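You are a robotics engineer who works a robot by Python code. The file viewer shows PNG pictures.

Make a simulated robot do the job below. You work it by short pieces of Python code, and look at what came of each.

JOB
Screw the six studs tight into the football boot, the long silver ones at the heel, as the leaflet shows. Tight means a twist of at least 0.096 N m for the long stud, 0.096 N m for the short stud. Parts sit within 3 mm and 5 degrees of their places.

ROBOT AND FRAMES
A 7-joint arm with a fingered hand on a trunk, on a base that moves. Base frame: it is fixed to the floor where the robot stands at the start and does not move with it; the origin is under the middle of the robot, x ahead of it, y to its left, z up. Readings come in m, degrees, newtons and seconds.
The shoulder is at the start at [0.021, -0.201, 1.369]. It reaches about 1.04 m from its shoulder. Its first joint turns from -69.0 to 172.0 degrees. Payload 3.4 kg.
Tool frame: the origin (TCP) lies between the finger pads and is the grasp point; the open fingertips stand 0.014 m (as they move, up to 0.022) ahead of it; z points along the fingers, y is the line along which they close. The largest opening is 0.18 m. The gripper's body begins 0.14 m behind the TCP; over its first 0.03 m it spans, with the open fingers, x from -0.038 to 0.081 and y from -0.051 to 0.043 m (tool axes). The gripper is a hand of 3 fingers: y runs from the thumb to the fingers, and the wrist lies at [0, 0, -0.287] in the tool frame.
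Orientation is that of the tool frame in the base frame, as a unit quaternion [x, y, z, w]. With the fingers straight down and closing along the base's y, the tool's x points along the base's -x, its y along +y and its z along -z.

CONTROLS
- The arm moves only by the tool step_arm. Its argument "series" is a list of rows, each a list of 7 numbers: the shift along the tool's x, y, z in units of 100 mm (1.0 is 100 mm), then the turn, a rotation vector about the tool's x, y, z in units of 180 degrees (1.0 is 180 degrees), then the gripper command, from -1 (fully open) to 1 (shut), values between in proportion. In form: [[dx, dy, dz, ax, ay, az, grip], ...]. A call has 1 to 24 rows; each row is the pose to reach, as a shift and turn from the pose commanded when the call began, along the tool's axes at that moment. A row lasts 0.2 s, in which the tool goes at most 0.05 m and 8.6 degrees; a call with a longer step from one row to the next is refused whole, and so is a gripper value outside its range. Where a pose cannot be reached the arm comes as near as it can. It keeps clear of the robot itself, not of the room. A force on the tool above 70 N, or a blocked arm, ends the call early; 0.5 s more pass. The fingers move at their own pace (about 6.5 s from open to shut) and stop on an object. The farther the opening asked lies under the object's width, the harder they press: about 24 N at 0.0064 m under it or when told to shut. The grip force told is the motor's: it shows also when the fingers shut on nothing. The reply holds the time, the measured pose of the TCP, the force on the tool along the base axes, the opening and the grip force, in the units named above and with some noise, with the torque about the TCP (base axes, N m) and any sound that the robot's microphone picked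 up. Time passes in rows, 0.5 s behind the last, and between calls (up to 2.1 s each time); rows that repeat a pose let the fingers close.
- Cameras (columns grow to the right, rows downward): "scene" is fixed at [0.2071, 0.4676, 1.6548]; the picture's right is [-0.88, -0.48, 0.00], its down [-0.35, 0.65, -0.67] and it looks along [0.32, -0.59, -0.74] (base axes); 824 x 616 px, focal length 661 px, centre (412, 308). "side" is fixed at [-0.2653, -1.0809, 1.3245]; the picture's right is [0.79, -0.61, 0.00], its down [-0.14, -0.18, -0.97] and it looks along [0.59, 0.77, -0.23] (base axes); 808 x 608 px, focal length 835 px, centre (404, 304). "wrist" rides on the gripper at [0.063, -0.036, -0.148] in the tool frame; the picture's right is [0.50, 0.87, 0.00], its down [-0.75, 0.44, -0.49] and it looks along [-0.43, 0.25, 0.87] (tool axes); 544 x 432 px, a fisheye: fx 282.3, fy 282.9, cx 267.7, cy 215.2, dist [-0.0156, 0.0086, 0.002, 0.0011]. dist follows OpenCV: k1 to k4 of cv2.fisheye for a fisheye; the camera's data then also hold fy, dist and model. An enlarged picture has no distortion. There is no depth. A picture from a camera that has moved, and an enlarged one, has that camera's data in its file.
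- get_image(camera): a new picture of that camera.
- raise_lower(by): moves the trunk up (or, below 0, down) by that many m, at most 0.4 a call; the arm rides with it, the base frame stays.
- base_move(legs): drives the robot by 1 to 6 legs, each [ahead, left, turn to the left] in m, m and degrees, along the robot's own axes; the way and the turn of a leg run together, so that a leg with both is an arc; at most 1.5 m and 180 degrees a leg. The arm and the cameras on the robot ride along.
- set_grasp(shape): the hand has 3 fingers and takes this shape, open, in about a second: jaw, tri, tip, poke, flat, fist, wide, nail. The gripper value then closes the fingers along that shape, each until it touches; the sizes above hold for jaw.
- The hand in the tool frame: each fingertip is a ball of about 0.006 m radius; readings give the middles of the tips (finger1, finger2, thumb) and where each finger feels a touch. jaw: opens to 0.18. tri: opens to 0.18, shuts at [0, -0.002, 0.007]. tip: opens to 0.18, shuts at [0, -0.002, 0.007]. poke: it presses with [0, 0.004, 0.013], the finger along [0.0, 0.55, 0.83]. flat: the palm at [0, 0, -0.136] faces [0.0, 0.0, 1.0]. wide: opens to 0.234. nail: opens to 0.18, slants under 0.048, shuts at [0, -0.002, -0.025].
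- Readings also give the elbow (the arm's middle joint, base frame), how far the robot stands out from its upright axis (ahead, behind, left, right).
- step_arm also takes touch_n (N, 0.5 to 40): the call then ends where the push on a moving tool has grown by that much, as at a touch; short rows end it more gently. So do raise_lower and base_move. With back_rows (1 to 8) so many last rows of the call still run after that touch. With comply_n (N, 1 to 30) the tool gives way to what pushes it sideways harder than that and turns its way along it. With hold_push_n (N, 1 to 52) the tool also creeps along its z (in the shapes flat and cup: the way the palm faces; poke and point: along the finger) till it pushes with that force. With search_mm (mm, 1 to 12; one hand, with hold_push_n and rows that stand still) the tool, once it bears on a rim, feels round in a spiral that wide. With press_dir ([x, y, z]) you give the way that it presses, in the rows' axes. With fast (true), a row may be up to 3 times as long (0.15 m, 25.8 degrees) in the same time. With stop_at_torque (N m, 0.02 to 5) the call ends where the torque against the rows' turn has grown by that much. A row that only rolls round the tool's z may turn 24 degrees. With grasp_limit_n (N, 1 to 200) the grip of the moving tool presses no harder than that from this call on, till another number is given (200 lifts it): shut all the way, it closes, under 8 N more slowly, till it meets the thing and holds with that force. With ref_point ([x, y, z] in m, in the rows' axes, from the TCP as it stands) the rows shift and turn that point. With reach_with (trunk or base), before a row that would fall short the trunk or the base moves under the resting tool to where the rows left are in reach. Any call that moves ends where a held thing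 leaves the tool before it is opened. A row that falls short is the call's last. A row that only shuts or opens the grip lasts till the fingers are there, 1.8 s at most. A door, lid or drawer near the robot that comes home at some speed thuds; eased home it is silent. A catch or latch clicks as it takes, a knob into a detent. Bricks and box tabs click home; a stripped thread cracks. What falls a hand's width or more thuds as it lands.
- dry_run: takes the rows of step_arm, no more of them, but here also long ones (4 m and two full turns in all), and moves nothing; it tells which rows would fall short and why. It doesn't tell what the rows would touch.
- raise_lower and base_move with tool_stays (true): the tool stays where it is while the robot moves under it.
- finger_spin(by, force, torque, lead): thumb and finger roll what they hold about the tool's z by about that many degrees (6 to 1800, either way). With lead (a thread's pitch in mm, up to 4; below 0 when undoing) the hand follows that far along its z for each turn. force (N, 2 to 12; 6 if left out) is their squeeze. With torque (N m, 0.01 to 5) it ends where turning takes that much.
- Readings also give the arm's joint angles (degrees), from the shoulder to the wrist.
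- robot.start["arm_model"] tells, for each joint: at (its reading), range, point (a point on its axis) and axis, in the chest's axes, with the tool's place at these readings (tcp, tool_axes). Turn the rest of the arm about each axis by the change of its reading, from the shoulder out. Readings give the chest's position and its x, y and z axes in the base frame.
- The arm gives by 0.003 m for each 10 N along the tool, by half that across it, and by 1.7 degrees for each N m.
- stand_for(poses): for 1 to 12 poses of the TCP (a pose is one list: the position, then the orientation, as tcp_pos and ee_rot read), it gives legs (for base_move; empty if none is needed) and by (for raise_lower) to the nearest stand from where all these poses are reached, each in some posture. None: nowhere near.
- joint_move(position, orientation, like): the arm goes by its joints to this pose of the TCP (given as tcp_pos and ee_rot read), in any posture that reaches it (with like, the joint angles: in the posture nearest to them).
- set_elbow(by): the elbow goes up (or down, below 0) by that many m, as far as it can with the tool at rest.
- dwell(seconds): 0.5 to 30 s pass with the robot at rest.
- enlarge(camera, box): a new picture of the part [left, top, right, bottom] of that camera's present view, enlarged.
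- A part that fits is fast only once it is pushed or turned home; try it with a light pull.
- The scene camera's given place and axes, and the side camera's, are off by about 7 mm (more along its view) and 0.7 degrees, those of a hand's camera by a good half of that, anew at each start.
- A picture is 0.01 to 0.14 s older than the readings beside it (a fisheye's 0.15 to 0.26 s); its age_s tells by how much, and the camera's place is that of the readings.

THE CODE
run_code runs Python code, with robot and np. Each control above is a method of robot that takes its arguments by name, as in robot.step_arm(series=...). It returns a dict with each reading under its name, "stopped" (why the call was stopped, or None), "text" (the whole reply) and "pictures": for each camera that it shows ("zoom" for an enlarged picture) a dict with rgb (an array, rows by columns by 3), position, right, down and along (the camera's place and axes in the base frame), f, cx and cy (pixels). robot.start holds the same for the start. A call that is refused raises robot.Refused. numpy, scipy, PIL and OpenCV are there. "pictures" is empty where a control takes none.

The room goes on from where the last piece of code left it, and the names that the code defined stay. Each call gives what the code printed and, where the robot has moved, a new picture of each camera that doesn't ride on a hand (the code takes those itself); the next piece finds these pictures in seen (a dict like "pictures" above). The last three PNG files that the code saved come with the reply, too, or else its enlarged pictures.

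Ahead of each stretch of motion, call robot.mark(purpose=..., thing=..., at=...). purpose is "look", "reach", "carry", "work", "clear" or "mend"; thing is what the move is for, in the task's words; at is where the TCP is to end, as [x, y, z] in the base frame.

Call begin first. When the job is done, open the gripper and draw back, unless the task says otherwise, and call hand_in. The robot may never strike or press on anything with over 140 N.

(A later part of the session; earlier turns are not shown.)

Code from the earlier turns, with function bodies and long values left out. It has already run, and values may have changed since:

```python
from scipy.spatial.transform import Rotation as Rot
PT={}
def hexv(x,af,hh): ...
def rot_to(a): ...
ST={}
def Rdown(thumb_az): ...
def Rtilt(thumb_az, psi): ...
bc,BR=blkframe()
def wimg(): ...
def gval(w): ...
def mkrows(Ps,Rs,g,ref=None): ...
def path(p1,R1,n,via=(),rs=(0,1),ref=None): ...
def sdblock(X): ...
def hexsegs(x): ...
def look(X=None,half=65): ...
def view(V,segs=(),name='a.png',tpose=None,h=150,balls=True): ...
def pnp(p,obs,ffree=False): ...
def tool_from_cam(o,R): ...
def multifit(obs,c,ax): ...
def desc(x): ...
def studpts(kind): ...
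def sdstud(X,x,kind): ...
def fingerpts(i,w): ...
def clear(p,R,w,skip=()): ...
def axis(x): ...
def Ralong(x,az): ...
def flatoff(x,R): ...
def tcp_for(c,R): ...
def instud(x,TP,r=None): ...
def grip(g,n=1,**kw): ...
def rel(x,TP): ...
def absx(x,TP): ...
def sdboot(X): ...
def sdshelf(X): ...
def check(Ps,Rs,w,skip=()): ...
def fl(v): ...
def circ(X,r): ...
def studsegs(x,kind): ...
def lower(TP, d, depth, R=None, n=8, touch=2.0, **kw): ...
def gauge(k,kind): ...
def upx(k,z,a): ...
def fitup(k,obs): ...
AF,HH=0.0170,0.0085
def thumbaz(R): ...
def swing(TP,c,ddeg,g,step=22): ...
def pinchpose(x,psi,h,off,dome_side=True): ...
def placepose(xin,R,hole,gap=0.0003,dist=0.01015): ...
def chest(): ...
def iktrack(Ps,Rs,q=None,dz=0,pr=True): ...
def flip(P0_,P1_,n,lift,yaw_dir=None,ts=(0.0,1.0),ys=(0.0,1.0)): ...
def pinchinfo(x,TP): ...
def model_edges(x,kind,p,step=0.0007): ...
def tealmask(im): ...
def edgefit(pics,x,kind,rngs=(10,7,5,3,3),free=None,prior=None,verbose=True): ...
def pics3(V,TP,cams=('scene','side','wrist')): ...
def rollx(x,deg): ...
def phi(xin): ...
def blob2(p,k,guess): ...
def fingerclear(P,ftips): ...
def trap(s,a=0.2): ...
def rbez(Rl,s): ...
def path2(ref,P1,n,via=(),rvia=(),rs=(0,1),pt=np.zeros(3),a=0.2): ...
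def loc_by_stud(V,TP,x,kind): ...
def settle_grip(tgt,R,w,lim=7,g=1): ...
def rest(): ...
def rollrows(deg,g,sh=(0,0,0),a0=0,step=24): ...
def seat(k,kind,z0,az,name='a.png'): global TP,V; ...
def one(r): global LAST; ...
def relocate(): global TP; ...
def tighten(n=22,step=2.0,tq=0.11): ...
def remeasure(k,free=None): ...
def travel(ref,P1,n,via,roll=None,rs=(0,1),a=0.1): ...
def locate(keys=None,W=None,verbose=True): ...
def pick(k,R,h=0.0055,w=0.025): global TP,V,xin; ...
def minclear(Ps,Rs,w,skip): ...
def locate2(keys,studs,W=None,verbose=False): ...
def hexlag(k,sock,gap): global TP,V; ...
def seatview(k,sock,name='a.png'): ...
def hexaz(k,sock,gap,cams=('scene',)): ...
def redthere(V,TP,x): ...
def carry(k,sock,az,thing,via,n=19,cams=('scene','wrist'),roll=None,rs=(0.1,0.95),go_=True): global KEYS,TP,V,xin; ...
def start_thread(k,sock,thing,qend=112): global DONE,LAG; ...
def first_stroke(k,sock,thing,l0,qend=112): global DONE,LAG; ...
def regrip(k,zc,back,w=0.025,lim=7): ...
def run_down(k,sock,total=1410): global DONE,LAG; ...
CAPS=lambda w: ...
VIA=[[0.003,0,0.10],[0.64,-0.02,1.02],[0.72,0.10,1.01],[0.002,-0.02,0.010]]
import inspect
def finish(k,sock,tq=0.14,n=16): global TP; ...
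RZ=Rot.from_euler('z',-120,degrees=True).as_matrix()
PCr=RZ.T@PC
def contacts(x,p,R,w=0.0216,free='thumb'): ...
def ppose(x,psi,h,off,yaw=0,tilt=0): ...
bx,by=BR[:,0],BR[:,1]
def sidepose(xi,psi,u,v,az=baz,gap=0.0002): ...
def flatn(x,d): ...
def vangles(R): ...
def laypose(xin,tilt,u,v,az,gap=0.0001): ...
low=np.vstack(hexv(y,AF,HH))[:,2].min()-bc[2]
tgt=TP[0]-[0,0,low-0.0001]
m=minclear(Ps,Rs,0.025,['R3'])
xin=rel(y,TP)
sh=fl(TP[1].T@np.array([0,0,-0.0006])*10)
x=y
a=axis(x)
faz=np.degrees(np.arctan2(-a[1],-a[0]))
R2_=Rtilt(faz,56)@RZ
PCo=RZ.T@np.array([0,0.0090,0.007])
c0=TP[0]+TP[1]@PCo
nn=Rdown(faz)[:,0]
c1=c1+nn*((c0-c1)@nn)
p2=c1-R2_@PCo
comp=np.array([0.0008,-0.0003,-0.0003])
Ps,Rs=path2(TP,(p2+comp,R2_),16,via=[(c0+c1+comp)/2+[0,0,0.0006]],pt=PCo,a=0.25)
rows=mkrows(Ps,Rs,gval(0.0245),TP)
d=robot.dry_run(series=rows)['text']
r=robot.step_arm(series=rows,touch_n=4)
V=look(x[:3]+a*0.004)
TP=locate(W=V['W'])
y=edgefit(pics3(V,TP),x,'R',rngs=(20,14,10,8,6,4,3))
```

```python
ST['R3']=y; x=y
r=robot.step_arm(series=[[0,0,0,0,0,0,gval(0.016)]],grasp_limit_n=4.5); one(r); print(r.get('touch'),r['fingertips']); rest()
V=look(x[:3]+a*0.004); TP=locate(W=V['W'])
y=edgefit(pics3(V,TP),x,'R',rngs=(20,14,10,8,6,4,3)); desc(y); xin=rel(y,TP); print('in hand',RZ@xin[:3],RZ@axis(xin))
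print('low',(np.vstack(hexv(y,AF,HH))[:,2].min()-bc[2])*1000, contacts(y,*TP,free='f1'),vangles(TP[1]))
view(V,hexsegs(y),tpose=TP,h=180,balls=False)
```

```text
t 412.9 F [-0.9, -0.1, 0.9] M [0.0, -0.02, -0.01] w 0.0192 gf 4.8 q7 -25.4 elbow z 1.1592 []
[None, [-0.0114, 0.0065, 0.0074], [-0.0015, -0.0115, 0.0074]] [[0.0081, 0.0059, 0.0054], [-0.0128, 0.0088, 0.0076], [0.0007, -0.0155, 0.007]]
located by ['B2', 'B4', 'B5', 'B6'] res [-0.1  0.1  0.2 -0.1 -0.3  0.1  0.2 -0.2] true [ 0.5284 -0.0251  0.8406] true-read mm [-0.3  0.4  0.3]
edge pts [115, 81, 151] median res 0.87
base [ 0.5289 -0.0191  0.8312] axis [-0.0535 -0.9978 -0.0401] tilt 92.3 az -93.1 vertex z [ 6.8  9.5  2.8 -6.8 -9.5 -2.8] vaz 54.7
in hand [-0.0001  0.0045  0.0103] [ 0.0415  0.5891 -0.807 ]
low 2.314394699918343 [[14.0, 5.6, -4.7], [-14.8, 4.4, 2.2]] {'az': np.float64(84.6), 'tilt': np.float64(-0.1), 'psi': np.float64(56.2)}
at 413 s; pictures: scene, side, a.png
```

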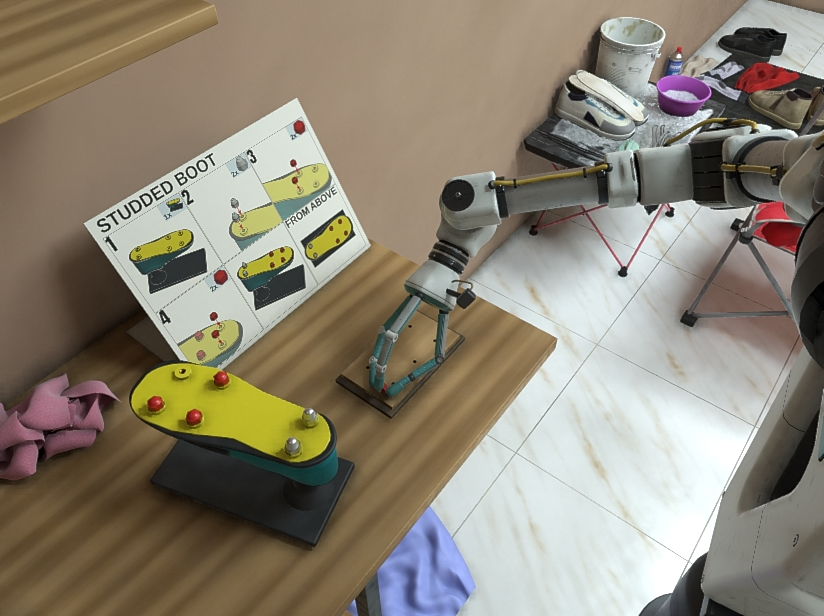

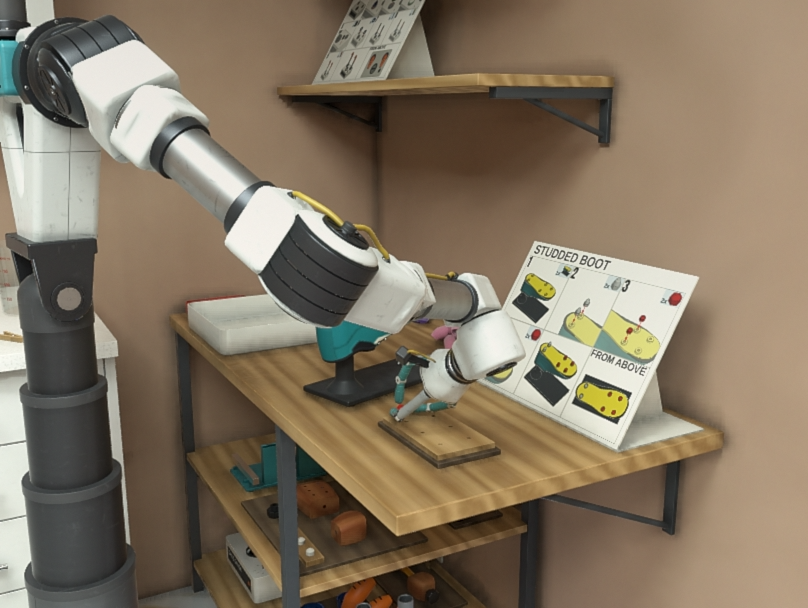

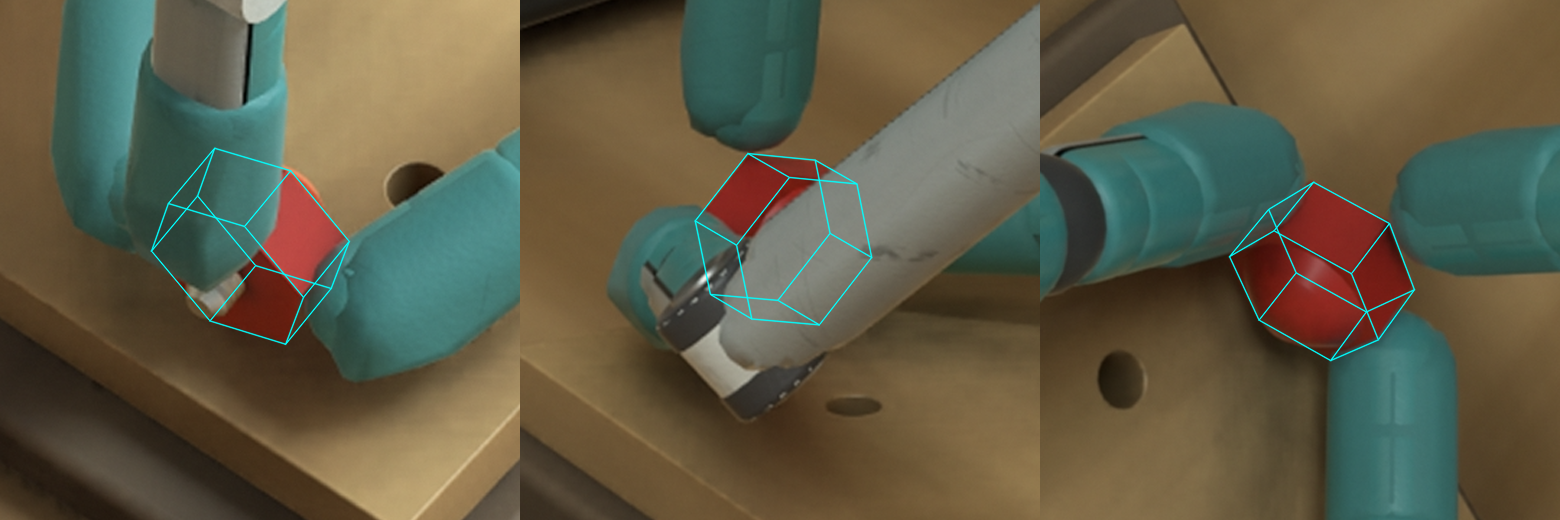

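```python
def placepose2(xin,R,hole,gap=0.0003,extra=0.00035):
    xs=absx(xin,(np.zeros(3),R)); Vx=hexv(xs,AF,HH)[0]; v=Vx[np.argmin(Vx[:,2])]
    d=rot_to(axis(xs)).inv().apply(xs[:3]-v); f=-axis(xs)*[1,1,0]; f/=np.linalg.norm(f)
    return hole-d-f*extra+[0,0,gap]-v,R
for psi in (-3,-1,1,3):
    p,R=placepose2(xin,Rtilt(84.6,psi)@RZ,PT['B6']); xs=absx(xin,(p,R))
    print(psi,np.degrees(np.arccos(axis(xs)[2])).round(1),[round(float(sdblock(fingerpts(i,w)@R.T+p).min()),1) for i,w in ((0,0.008),(0,0.025),(1,0.0216),(2,0.0216))])
pB,RB=placepose2(xin,Rtilt(84.6,-0.5)@RZ,PT['B6']); hv=pB+[0,0,0.005]
c0=TP[0]+TP[1]@PCr; c1=hv+RB@PCr
Ps,Rs=path2(TP,(hv,RB),13,via=[c0+[0,0,0.008],c1+[0,0,0.007]],rs=(0.0,0.97),pt=PCr,a=0.25)
check(Ps,Rs,0.02,['R3'])
rows=mkrows(Ps,Rs,gval(0.016),TP); d=robot.dry_run(series=rows)['text']; print(d); assert d.startswith('every row')
robot.mark(purpose='carry',thing='last short red stud (stand it in a hole of the block)',at=fl(pB))
r=robot.step_arm(series=rows); one(r); print(r.get('touch')); rest()
V=look(); TP=locate(W=V['W']); print('err',(TP[0]-hv)*1000)
y=edgefit(pics3(V,TP),absx(xin,TP),'R',rngs=(12,8,6,4,3)); desc(y); xin=rel(y,TP); print('in hand',RZ@xin[:3],RZ@axis(xin))
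view(V,studsegs(y,'R')+[circ(PT['B6'],0.003)],tpose=TP,h=160,balls=False)
```

```text
-3 33.2 [-0.4, -0.8, 0.5, 0.5]
-1 35.2 [0.4, 0.3, 0.7, 0.7]
1 37.2 [1.3, 1.4, 0.8, 0.8]
3 39.2 [2.1, 2.5, 0.8, 0.8]
max step 6.0 0.003
  table min 20.4 [20, 22, 24, 25, 26, 27, 27, 27, 27, 26, 26, 24, 24]
  block min 2.5 [2, 4, 6, 7, 8, 9, 9, 9, 9, 8, 8, 6, 6]
  boot min 84.7 
  shelf min 218.3 
every row is in reach
fingertips at the last pose, as now bent (base frame): [[0.524, -0.034, 0.835], [0.536, -0.051, 0.833], [0.508, -0.05, 0.833]]
t 415.8 F [-0.2, 0.6, -0.1] M [-0.03, 0.0, -0.02] w 0.019 gf 4.4 q7 35.5 elbow z 1.17 []
[None, [-0.0112, 0.0051, 0.0067], [-0.0014, -0.0116, 0.0061]]
located by ['B1', 'B2', 'B3', 'B5'] res [ 0.3 -1.1 -0.4  0.1  0.6  0.6 -0.6  0.1] true [ 0.523  -0.0432  0.8405] true-read mm [-1.4 -1.   0.2]
err [ 0.8442 -0.2419  0.4044]
edge pts [145, 106, 157] median res 0.73
base [ 0.5223 -0.0488  0.8298] axis [-0.0214 -0.5601  0.8282] tilt 34.1 az -92.2 vertex z [ 3.4  5.5  2.1 -3.4 -5.5 -2.1] vaz 30.4
in hand [-0.0001  0.0056  0.0107] [ 0.0315  0.5649 -0.8246]
at 416 s; pictures: scene, side, a.png
```

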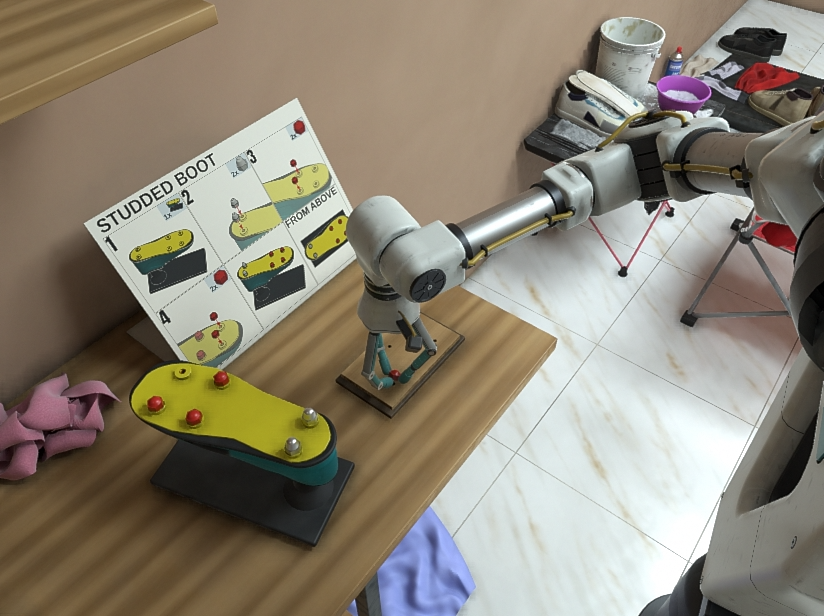

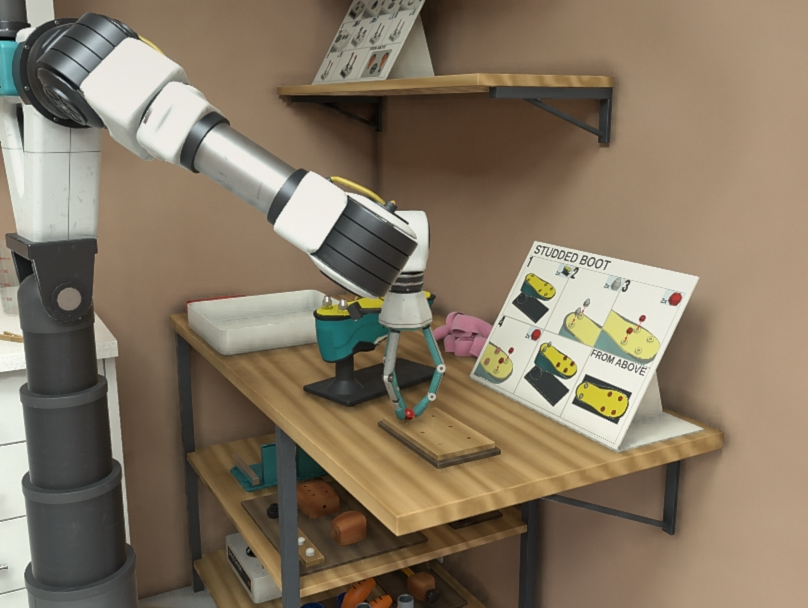

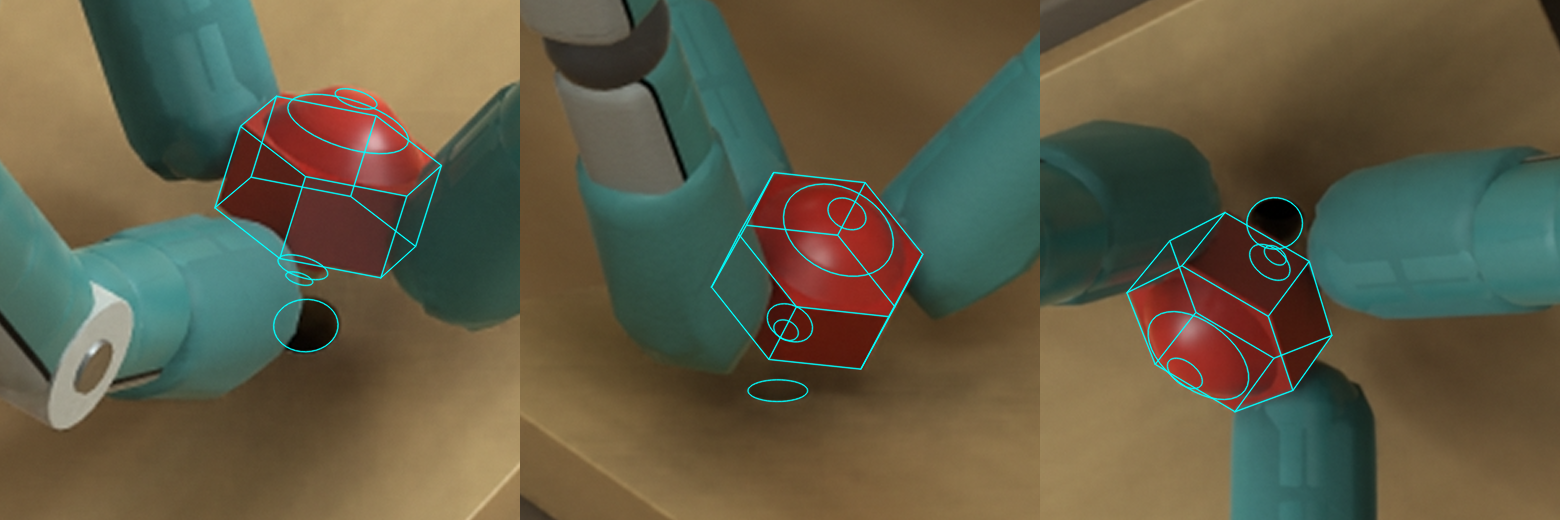

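```python
pB,RB=placepose2(xin,TP[1],PT['B6'],gap=0.0001); print((pB-TP[0])*1000,[round(float(sdblock(fingerpts(i,w)@RB.T+pB).min()),1) for i,w in ((0,0.008),(0,0.025),(1,0.0216),(2,0.0216))])
Ps,Rs=path(pB,RB,4,[pB+[0,0,0.003]],ref=TP)
r=robot.step_arm(series=mkrows(Ps,Rs,gval(0.016),TP),touch_n=3); one(r); print(r.get('touch')); rest()
V=look(); TP=locate(W=V['W']); print('err',(TP[0]-pB)*1000)
y=edgefit(pics3(V,TP),absx(xin,TP),'R',rngs=(10,8,6,4,3)); desc(y); xin=rel(y,TP); print('in hand',RZ@xin[:3],RZ@axis(xin))
print('left',(placepose2(xin,TP[1],PT['B6'],gap=0.0)[0]-TP[0])*1000)
view(V,studsegs(y,'R')+[circ(PT['B6'],0.003)],tpose=TP,h=160,balls=False)
```

```text
[-0.7191  1.3915 -5.3134] [0.8, 0.7, 0.9, 0.9]
t 416.8 F [-0.7, -0.1, 0.6] M [0.0, 0.01, 0.0] w 0.0191 gf 4.8 q7 35.6 elbow z 1.1696 []
[None, [-0.0121, 0.004, 0.0076], [-0.0015, -0.012, 0.0073]]
located by ['B1', 'B2', 'B3', 'B5'] res [-0.1  0.   0.2  0.1 -0.1 -0.2 -0.1  0.1] true [ 0.5214 -0.0424  0.8358] true-read mm [-0.1 -1.6  0.8]
err [-0.9038 -0.5783  0.6158]
edge pts [150, 134, 111] median res 0.6
base [ 0.5207 -0.0485  0.8241] axis [-0.0557 -0.5087  0.8591] tilt 30.8 az -96.2 vertex z [ 3.  5.  2. -3. -5. -2.] vaz 25.9
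in hand [-0.0001  0.0061  0.0118] [-0.0083  0.5199 -0.8542]
left [ 0.7617  1.4271 -0.1182]
at 417 s; pictures: scene, side, a.png
```

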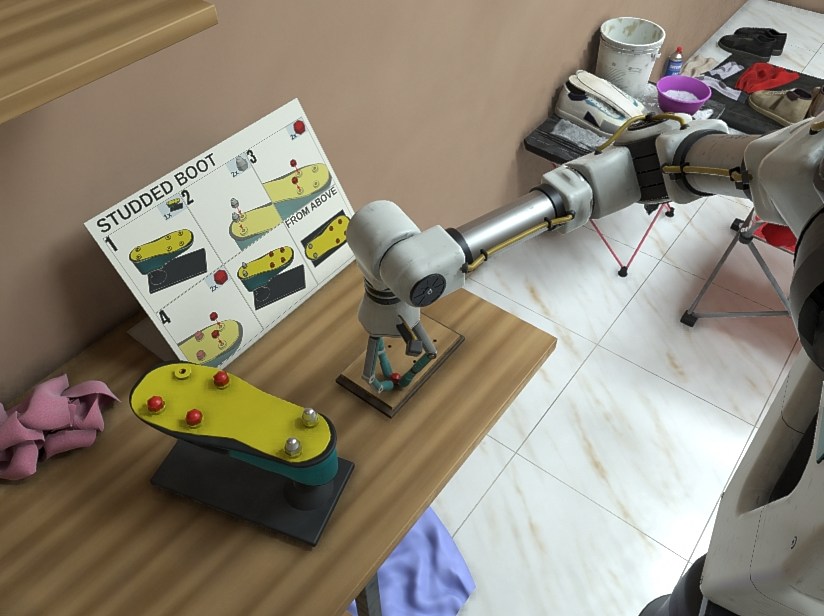

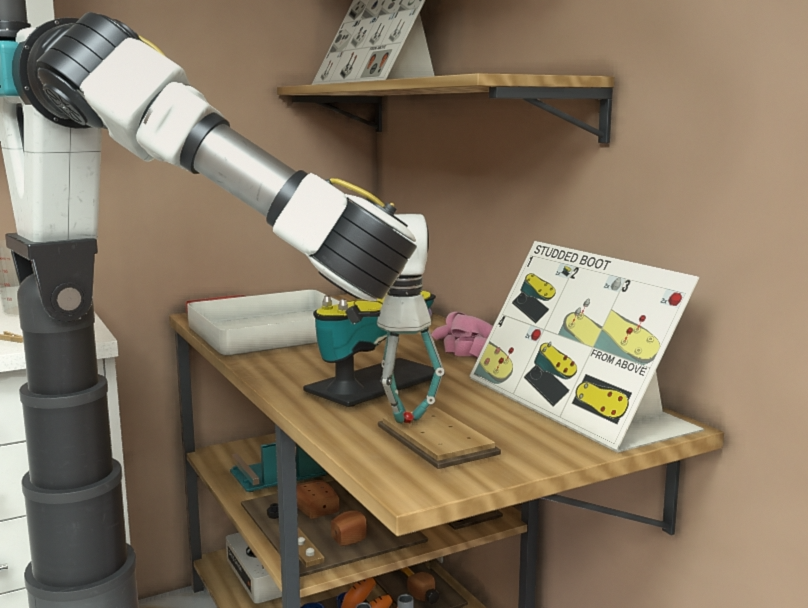

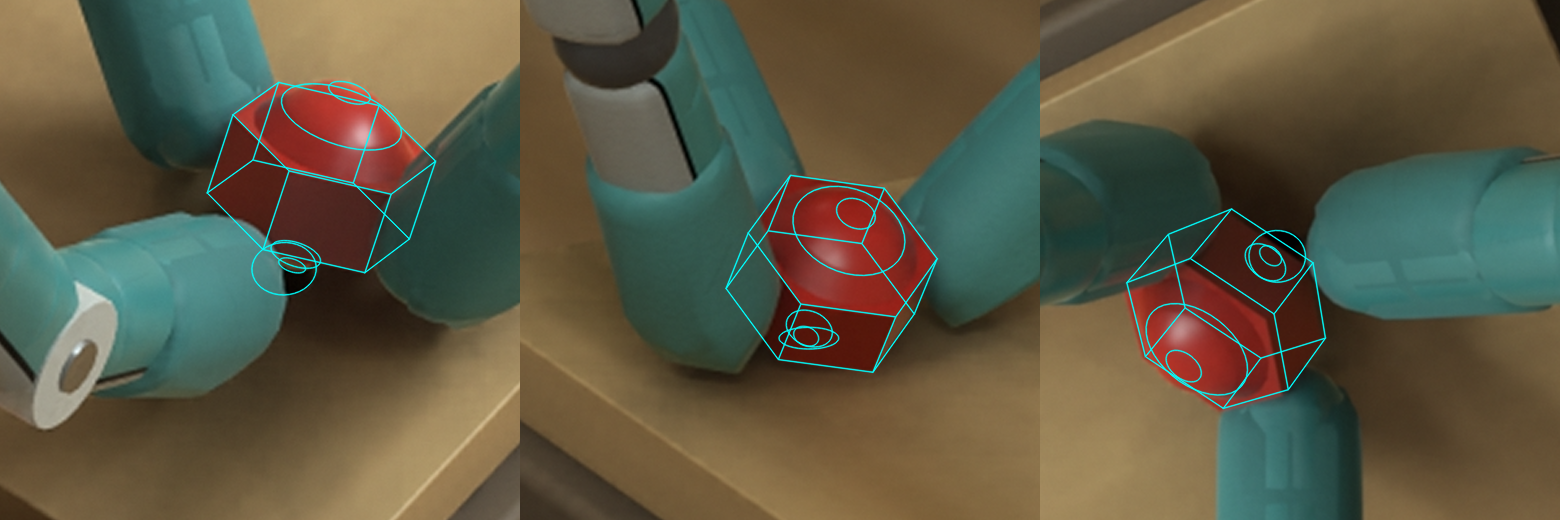

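```python
res=[]
for dt in (-8,-4,0,4):
    y0=y.copy(); n_=Rdown(84.6)[:,0]; Rr=Rot.from_rotvec(n_*np.radians(dt)); c=y[:3]+axis(y)*0.004
    y0[3:6]=(Rr*Rot.from_rotvec(y[3:6])).as_rotvec(); y0[:3]=c+Rr.apply(y[:3]-c)
    z=edgefit(pics3(V,TP),y0,'R',rngs=(16,12,8,6,4,3,3)); desc(z); res.append(z); print('left',(placepose2(rel(z,TP),TP[1],PT['B6'],gap=0.0)[0]-TP[0])*1000)
view(V,hexsegs(res[0]),tpose=TP,h=120,balls=False,name='a.png'); view(V,hexsegs(res[3]),tpose=TP,h=120,balls=False,name='b.png'); view(V,[],tpose=TP,h=120,balls=False,name='c.png')
```

```text
edge pts [144, 133, 100] median res 0.48
base [ 0.5207 -0.0485  0.8241] axis [-0.0571 -0.5092  0.8587] tilt 30.8 az -96.4 vertex z [ 3.  5.  2. -3. -5. -2.] vaz 25.9
left [ 0.7569  1.4078 -0.1211]
edge pts [144, 132, 100] median res 0.47
base [ 0.5207 -0.0485  0.8241] axis [-0.0568 -0.51    0.8583] tilt 30.9 az -96.4 vertex z [ 3.  5.  2. -3. -5. -2.] vaz 25.9
left [ 0.7547  1.3888 -0.1126]
edge pts [144, 133, 99] median res 0.46
base [ 0.5207 -0.0485  0.8241] axis [-0.057  -0.5102  0.8582] tilt 30.9 az -96.4 vertex z [ 3.  5.  2. -3. -5. -2.] vaz 25.9
left [ 0.7526  1.3811 -0.1117]
edge pts [143, 132, 100] median res 0.48
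base [ 0.5207 -0.0485  0.8241] axis [-0.0575 -0.5089  0.8589] tilt 30.8 az -96.4 vertex z [ 3.  5.  2. -3. -5. -2.] vaz 25.9
left [ 0.7535  1.4044 -0.1192]
at 417 s; pictures: a.png, b.png, c.png
```

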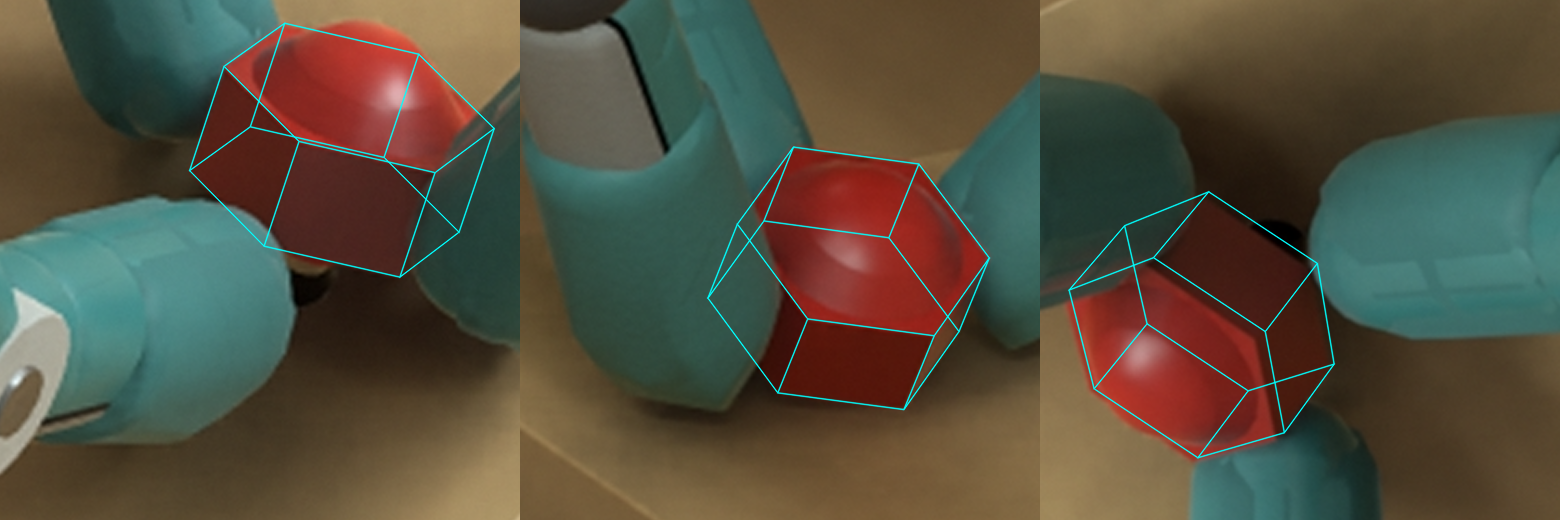

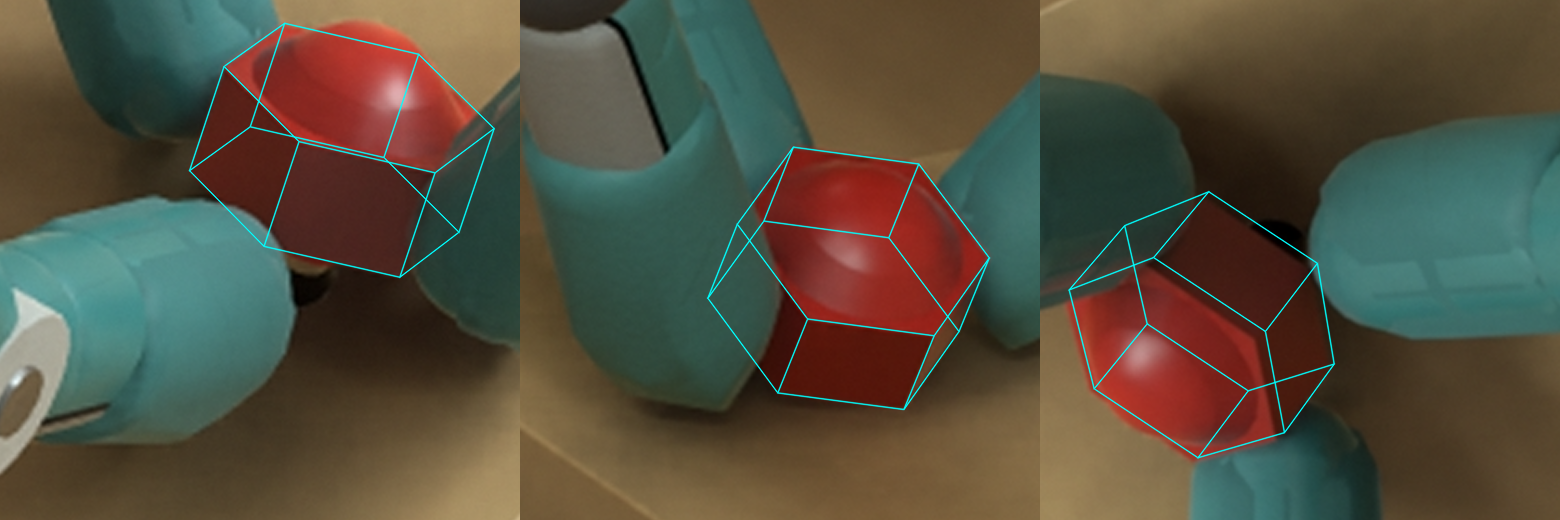

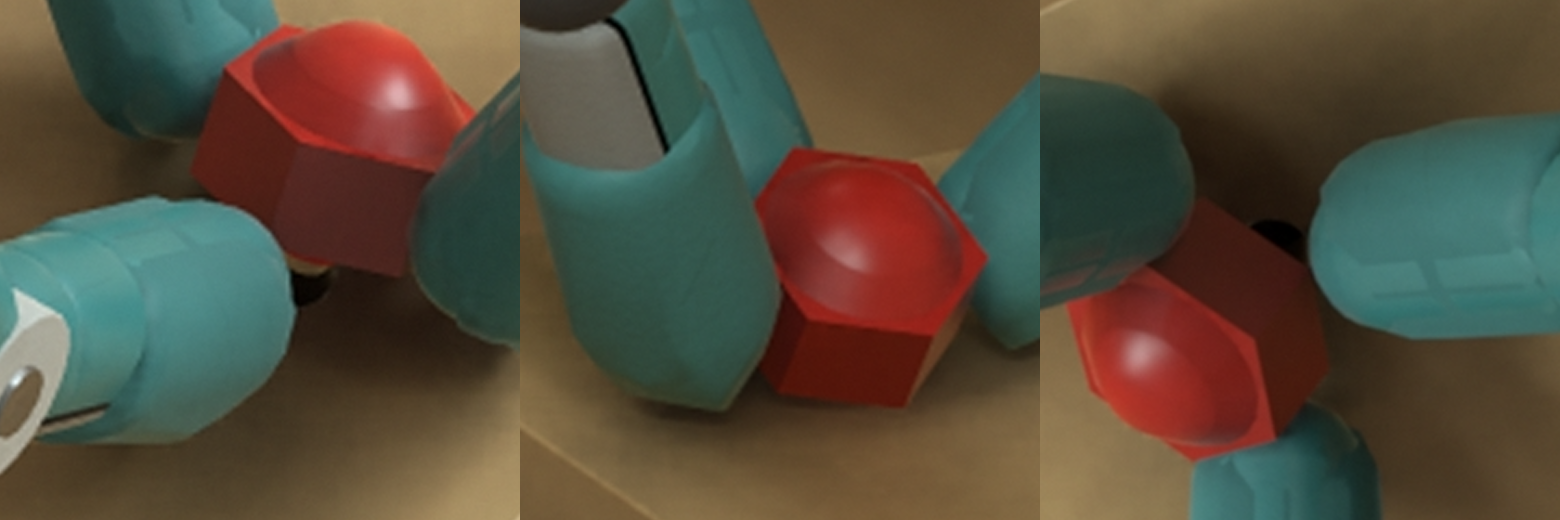

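```python
sh=TP[1].T@np.array([0.0008,0.0014,0.0001])*10
robot.mark(purpose='clear',thing='last short red stud (upright in the block)',at=fl(TP[0]+[0.0008,0.0014,0]))
r=robot.step_arm(series=[fl(sh*0.6)+[0,0,0,gval(0.016)],fl(sh)+[0,0,0,gval(0.016)],fl(sh)+[0,0,0,gval(0.028)]]); one(r); rest()
V=look(PT['B6']+[0,0,0.006]); TP=locate(W=V['W'])
cands=[edgefit(pics3(V,TP),x0,'R',rngs=(20,14,10,8,6,4,3)) for x0 in (np.r_[PT['B6'],0,0,np.radians(30)],y)]
for z in cands: desc(z)
view(V,hexsegs(cands[0]),tpose=TP,h=160,balls=False)
```

```text
t 418.6 F [-0.4, -0.3, 0.2] M [0.0, 0.01, -0.03] w 0.0275 gf 0.1 q7 35.6 elbow z 1.1684 []
located by ['B1', 'B2', 'B3', 'B5'] res [-0.2  0.   0.1 -0.1  0.1 -0.2  0.   0.3] true [ 0.5223 -0.0406  0.8348] true-read mm [0.1 0.1 0. ]
edge pts [174, 153, 162] median res 0.03
edge pts [73, 52, 63] median res 0.99
base [ 0.5218 -0.0459  0.8191] axis [0.0034 0.004  1.    ] tilt 0.3 az 49.4 vertex z [-0. -0.  0.  0.  0. -0.] vaz 32.8
base [ 0.5221 -0.0453  0.8223] axis [-0.2297 -0.7715  0.5933] tilt 53.6 az -106.6 vertex z [ 4.8  7.8  3.1 -4.8 -7.8 -3.1] vaz 7.6
at 419 s; pictures: scene, side, a.png
```

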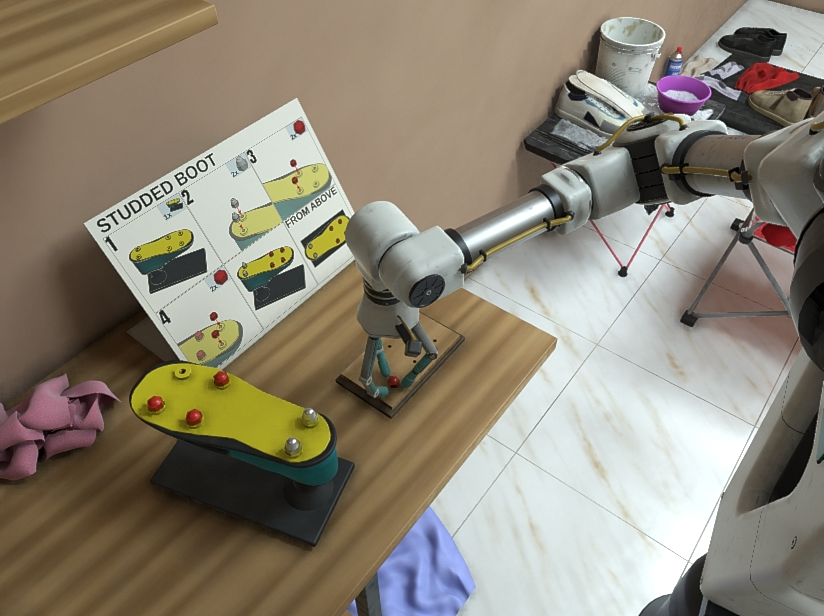

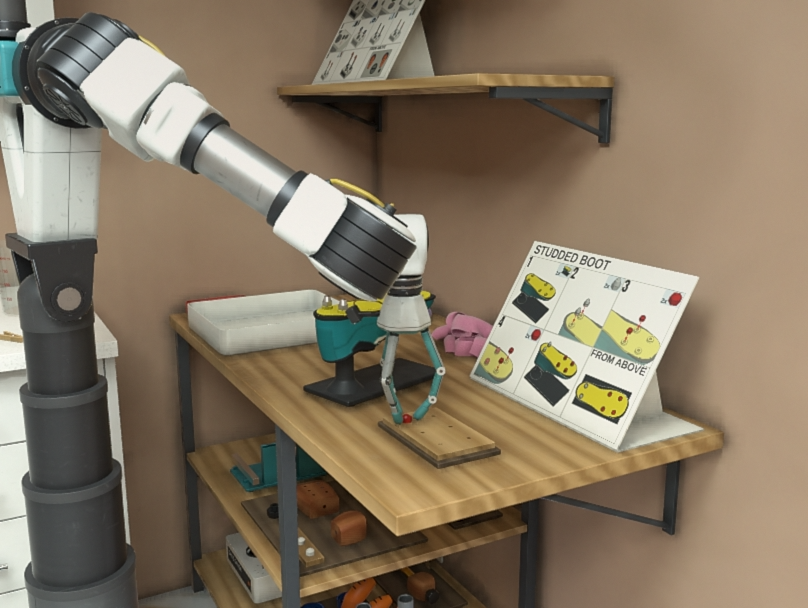

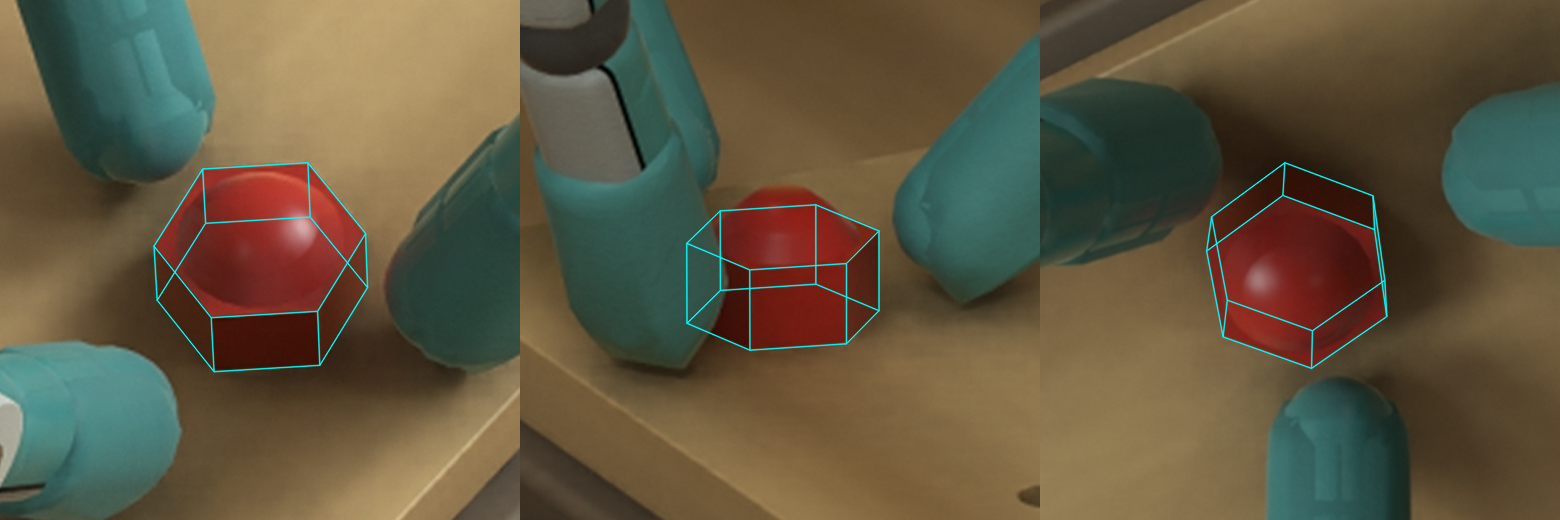

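```python
x=cands[0]; x[3:5]=0; x[2]=0.819; ST['R3']=x
R3_=Rdown(-117.2); tgt=tcp_for(x[:3]+[0,0,0.0083],R3_)
Ps,Rs=path2(TP,(tgt+[0,0,0.0002],R3_),7,via=[tgt+[0,0,0.0025]],a=0.25,rs=(0,0.97)); check(Ps,Rs,0.0275)
robot.mark(purpose='reach',thing='last short red stud',at=fl(tgt))
r=robot.step_arm(series=mkrows(Ps,Rs,gval(0.028),TP),touch_n=3); one(r); print(r.get('touch')); rest()
V=look(x[:3]+[0,0,0.005]); TP=locate(W=V['W']); e=TP[0]-tgt; print('err',e*1000); T2=loc_by_stud(V,TP,x,'R'); instud(x,TP)
view(V,hexsegs(x),tpose=TP,h=160)
```

```text
max step 7.5 0.001
  table min 18.1 [19, 19, 19, 19, 19, 18, 18]
  block min 0.1 [1, 1, 1, 1, 1, 0, 0]
  R3 min 2.3 [2, 2, 2, 3, 4, 3, 3]
  boot min 80.8 
  shelf min 222.9 
t 420.5 F [0.2, -0.1, 0.1] M [0.01, 0.03, 0.02] w 0.028 gf 0.2 q7 -1.4 elbow z 1.1851 []
None
located by ['B2', 'B4'] res [-0.1  0.5  0.2 -0.7] true [ 0.5218 -0.0461  0.8346] true-read mm [-0.9  0.8  0.7]
err [-0.0353 -0.4475  0.3174]
hand camera offset mm [0.178  0.1084 0.    ]
tips in stud frame: r [19.6 20.7 20.2] ang [-1. -1.  1.] h [8.5 8.9 8.3] centre [ 0.4 -0.5  8.6] over table [26.5 26.9 26.3]
at 421 s; pictures: scene, side, a.png
```

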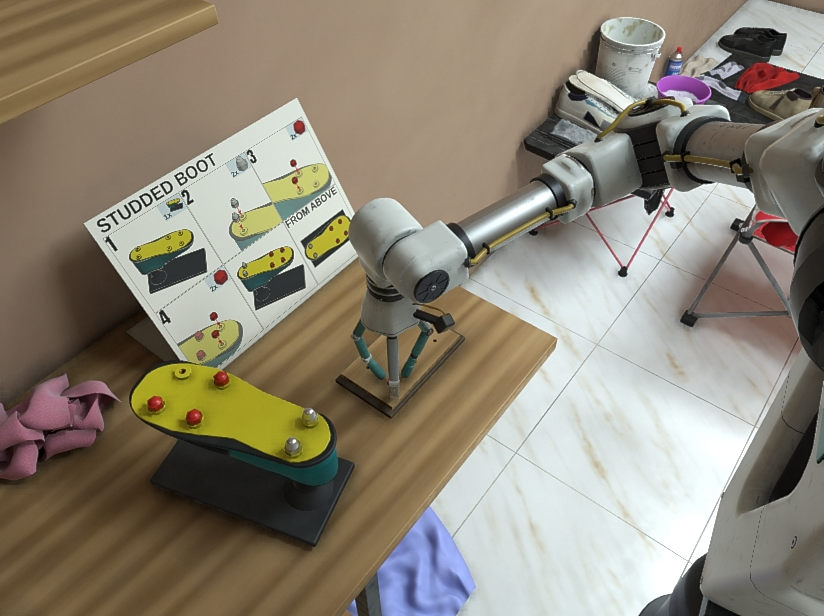

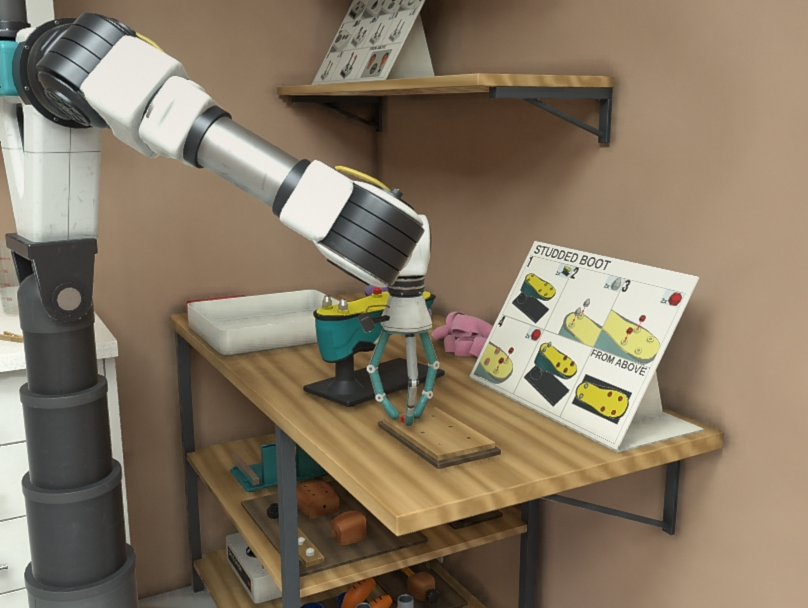

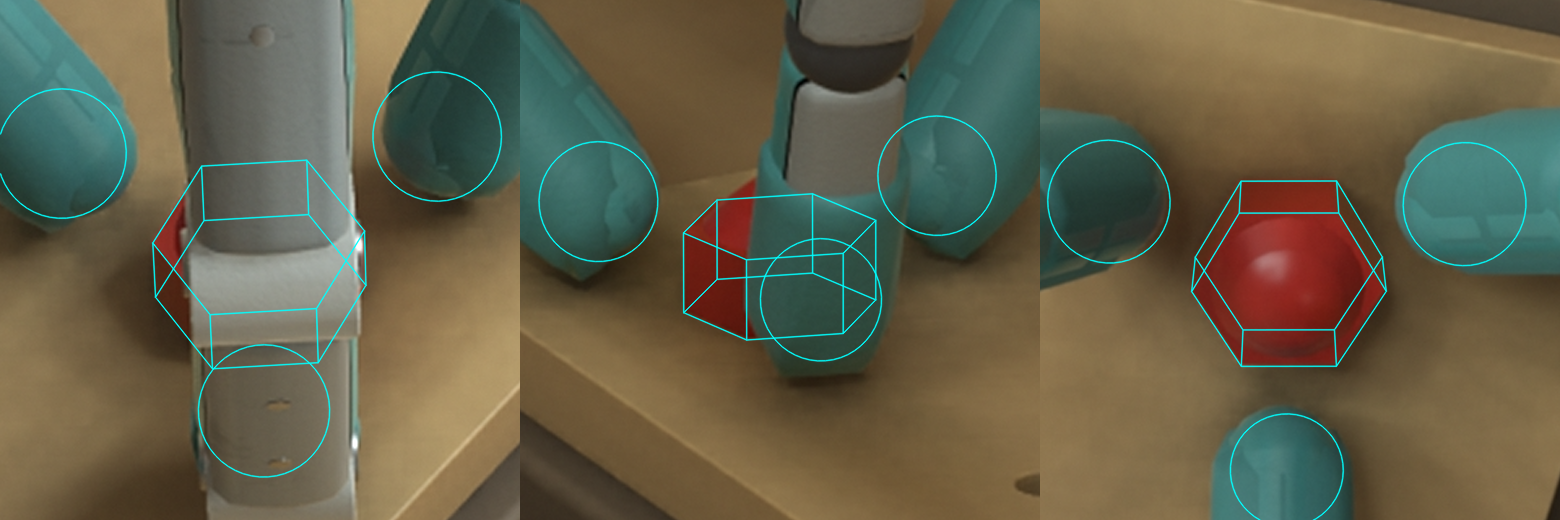

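```python
settle_grip(TP[0]+[0,0.0003,-0.0007],TP[1],0.028,lim=6); rest()
V=look(x[:3]+[0,0,0.005]); TP=locate(W=V['W'])
y=edgefit(pics3(V,TP),x,'R',rngs=(8,6,4,3)); desc(y); instud(y,TP); xin=rel(y,TP); print('in hand',xin[:3],axis(xin))
view(V,hexsegs(y),tpose=TP,h=160,balls=False)
print(VIA); Ps,Rs=carry('R3','T1',-12,'last short red stud (toe)',VIA,go_=False)
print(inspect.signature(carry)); iktrack(Ps[2::3],Rs[2::3]); print((np.array(Ps[:4])-TP[0])*1000)
```

```text
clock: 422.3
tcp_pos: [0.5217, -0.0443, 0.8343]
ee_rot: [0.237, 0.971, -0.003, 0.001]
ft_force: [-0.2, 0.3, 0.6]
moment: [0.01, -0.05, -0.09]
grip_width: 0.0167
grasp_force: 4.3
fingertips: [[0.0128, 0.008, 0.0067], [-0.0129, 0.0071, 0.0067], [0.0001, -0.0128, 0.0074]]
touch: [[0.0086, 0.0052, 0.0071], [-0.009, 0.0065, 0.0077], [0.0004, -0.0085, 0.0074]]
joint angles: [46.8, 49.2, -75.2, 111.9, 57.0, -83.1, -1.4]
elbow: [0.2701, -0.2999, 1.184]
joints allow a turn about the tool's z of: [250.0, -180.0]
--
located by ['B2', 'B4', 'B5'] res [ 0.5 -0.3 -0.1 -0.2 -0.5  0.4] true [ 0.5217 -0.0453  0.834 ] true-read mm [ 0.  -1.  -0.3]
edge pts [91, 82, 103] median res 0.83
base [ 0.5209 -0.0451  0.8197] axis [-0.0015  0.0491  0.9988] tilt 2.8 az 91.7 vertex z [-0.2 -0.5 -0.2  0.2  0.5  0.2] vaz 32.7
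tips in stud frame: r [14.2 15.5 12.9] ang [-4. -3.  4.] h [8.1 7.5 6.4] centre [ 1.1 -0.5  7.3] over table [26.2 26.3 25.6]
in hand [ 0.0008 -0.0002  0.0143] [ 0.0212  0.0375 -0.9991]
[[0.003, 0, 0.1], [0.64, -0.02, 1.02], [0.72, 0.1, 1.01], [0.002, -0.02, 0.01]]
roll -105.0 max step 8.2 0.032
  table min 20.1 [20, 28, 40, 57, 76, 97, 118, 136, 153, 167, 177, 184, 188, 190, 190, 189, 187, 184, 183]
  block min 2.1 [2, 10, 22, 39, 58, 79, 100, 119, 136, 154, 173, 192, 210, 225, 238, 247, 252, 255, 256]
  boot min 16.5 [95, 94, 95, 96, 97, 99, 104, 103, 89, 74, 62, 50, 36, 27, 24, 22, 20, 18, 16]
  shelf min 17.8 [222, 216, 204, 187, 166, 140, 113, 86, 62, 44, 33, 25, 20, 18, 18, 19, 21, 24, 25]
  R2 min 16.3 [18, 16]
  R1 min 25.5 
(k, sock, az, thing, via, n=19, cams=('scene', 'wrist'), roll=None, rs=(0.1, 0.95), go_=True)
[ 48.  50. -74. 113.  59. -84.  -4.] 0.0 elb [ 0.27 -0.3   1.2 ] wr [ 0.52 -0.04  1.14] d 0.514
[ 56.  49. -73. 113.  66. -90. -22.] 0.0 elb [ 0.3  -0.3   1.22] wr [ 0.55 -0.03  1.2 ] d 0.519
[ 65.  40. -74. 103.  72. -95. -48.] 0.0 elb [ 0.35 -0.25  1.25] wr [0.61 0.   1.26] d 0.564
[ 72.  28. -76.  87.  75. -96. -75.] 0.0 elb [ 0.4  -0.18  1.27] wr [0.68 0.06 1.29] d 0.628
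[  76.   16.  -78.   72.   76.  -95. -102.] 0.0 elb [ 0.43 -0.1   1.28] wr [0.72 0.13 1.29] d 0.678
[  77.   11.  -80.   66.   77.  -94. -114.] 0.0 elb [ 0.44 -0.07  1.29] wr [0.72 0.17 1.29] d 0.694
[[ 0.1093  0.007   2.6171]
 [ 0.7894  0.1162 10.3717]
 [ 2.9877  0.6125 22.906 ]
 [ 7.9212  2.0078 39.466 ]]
at 422 s; pictures: scene, side, a.png
```

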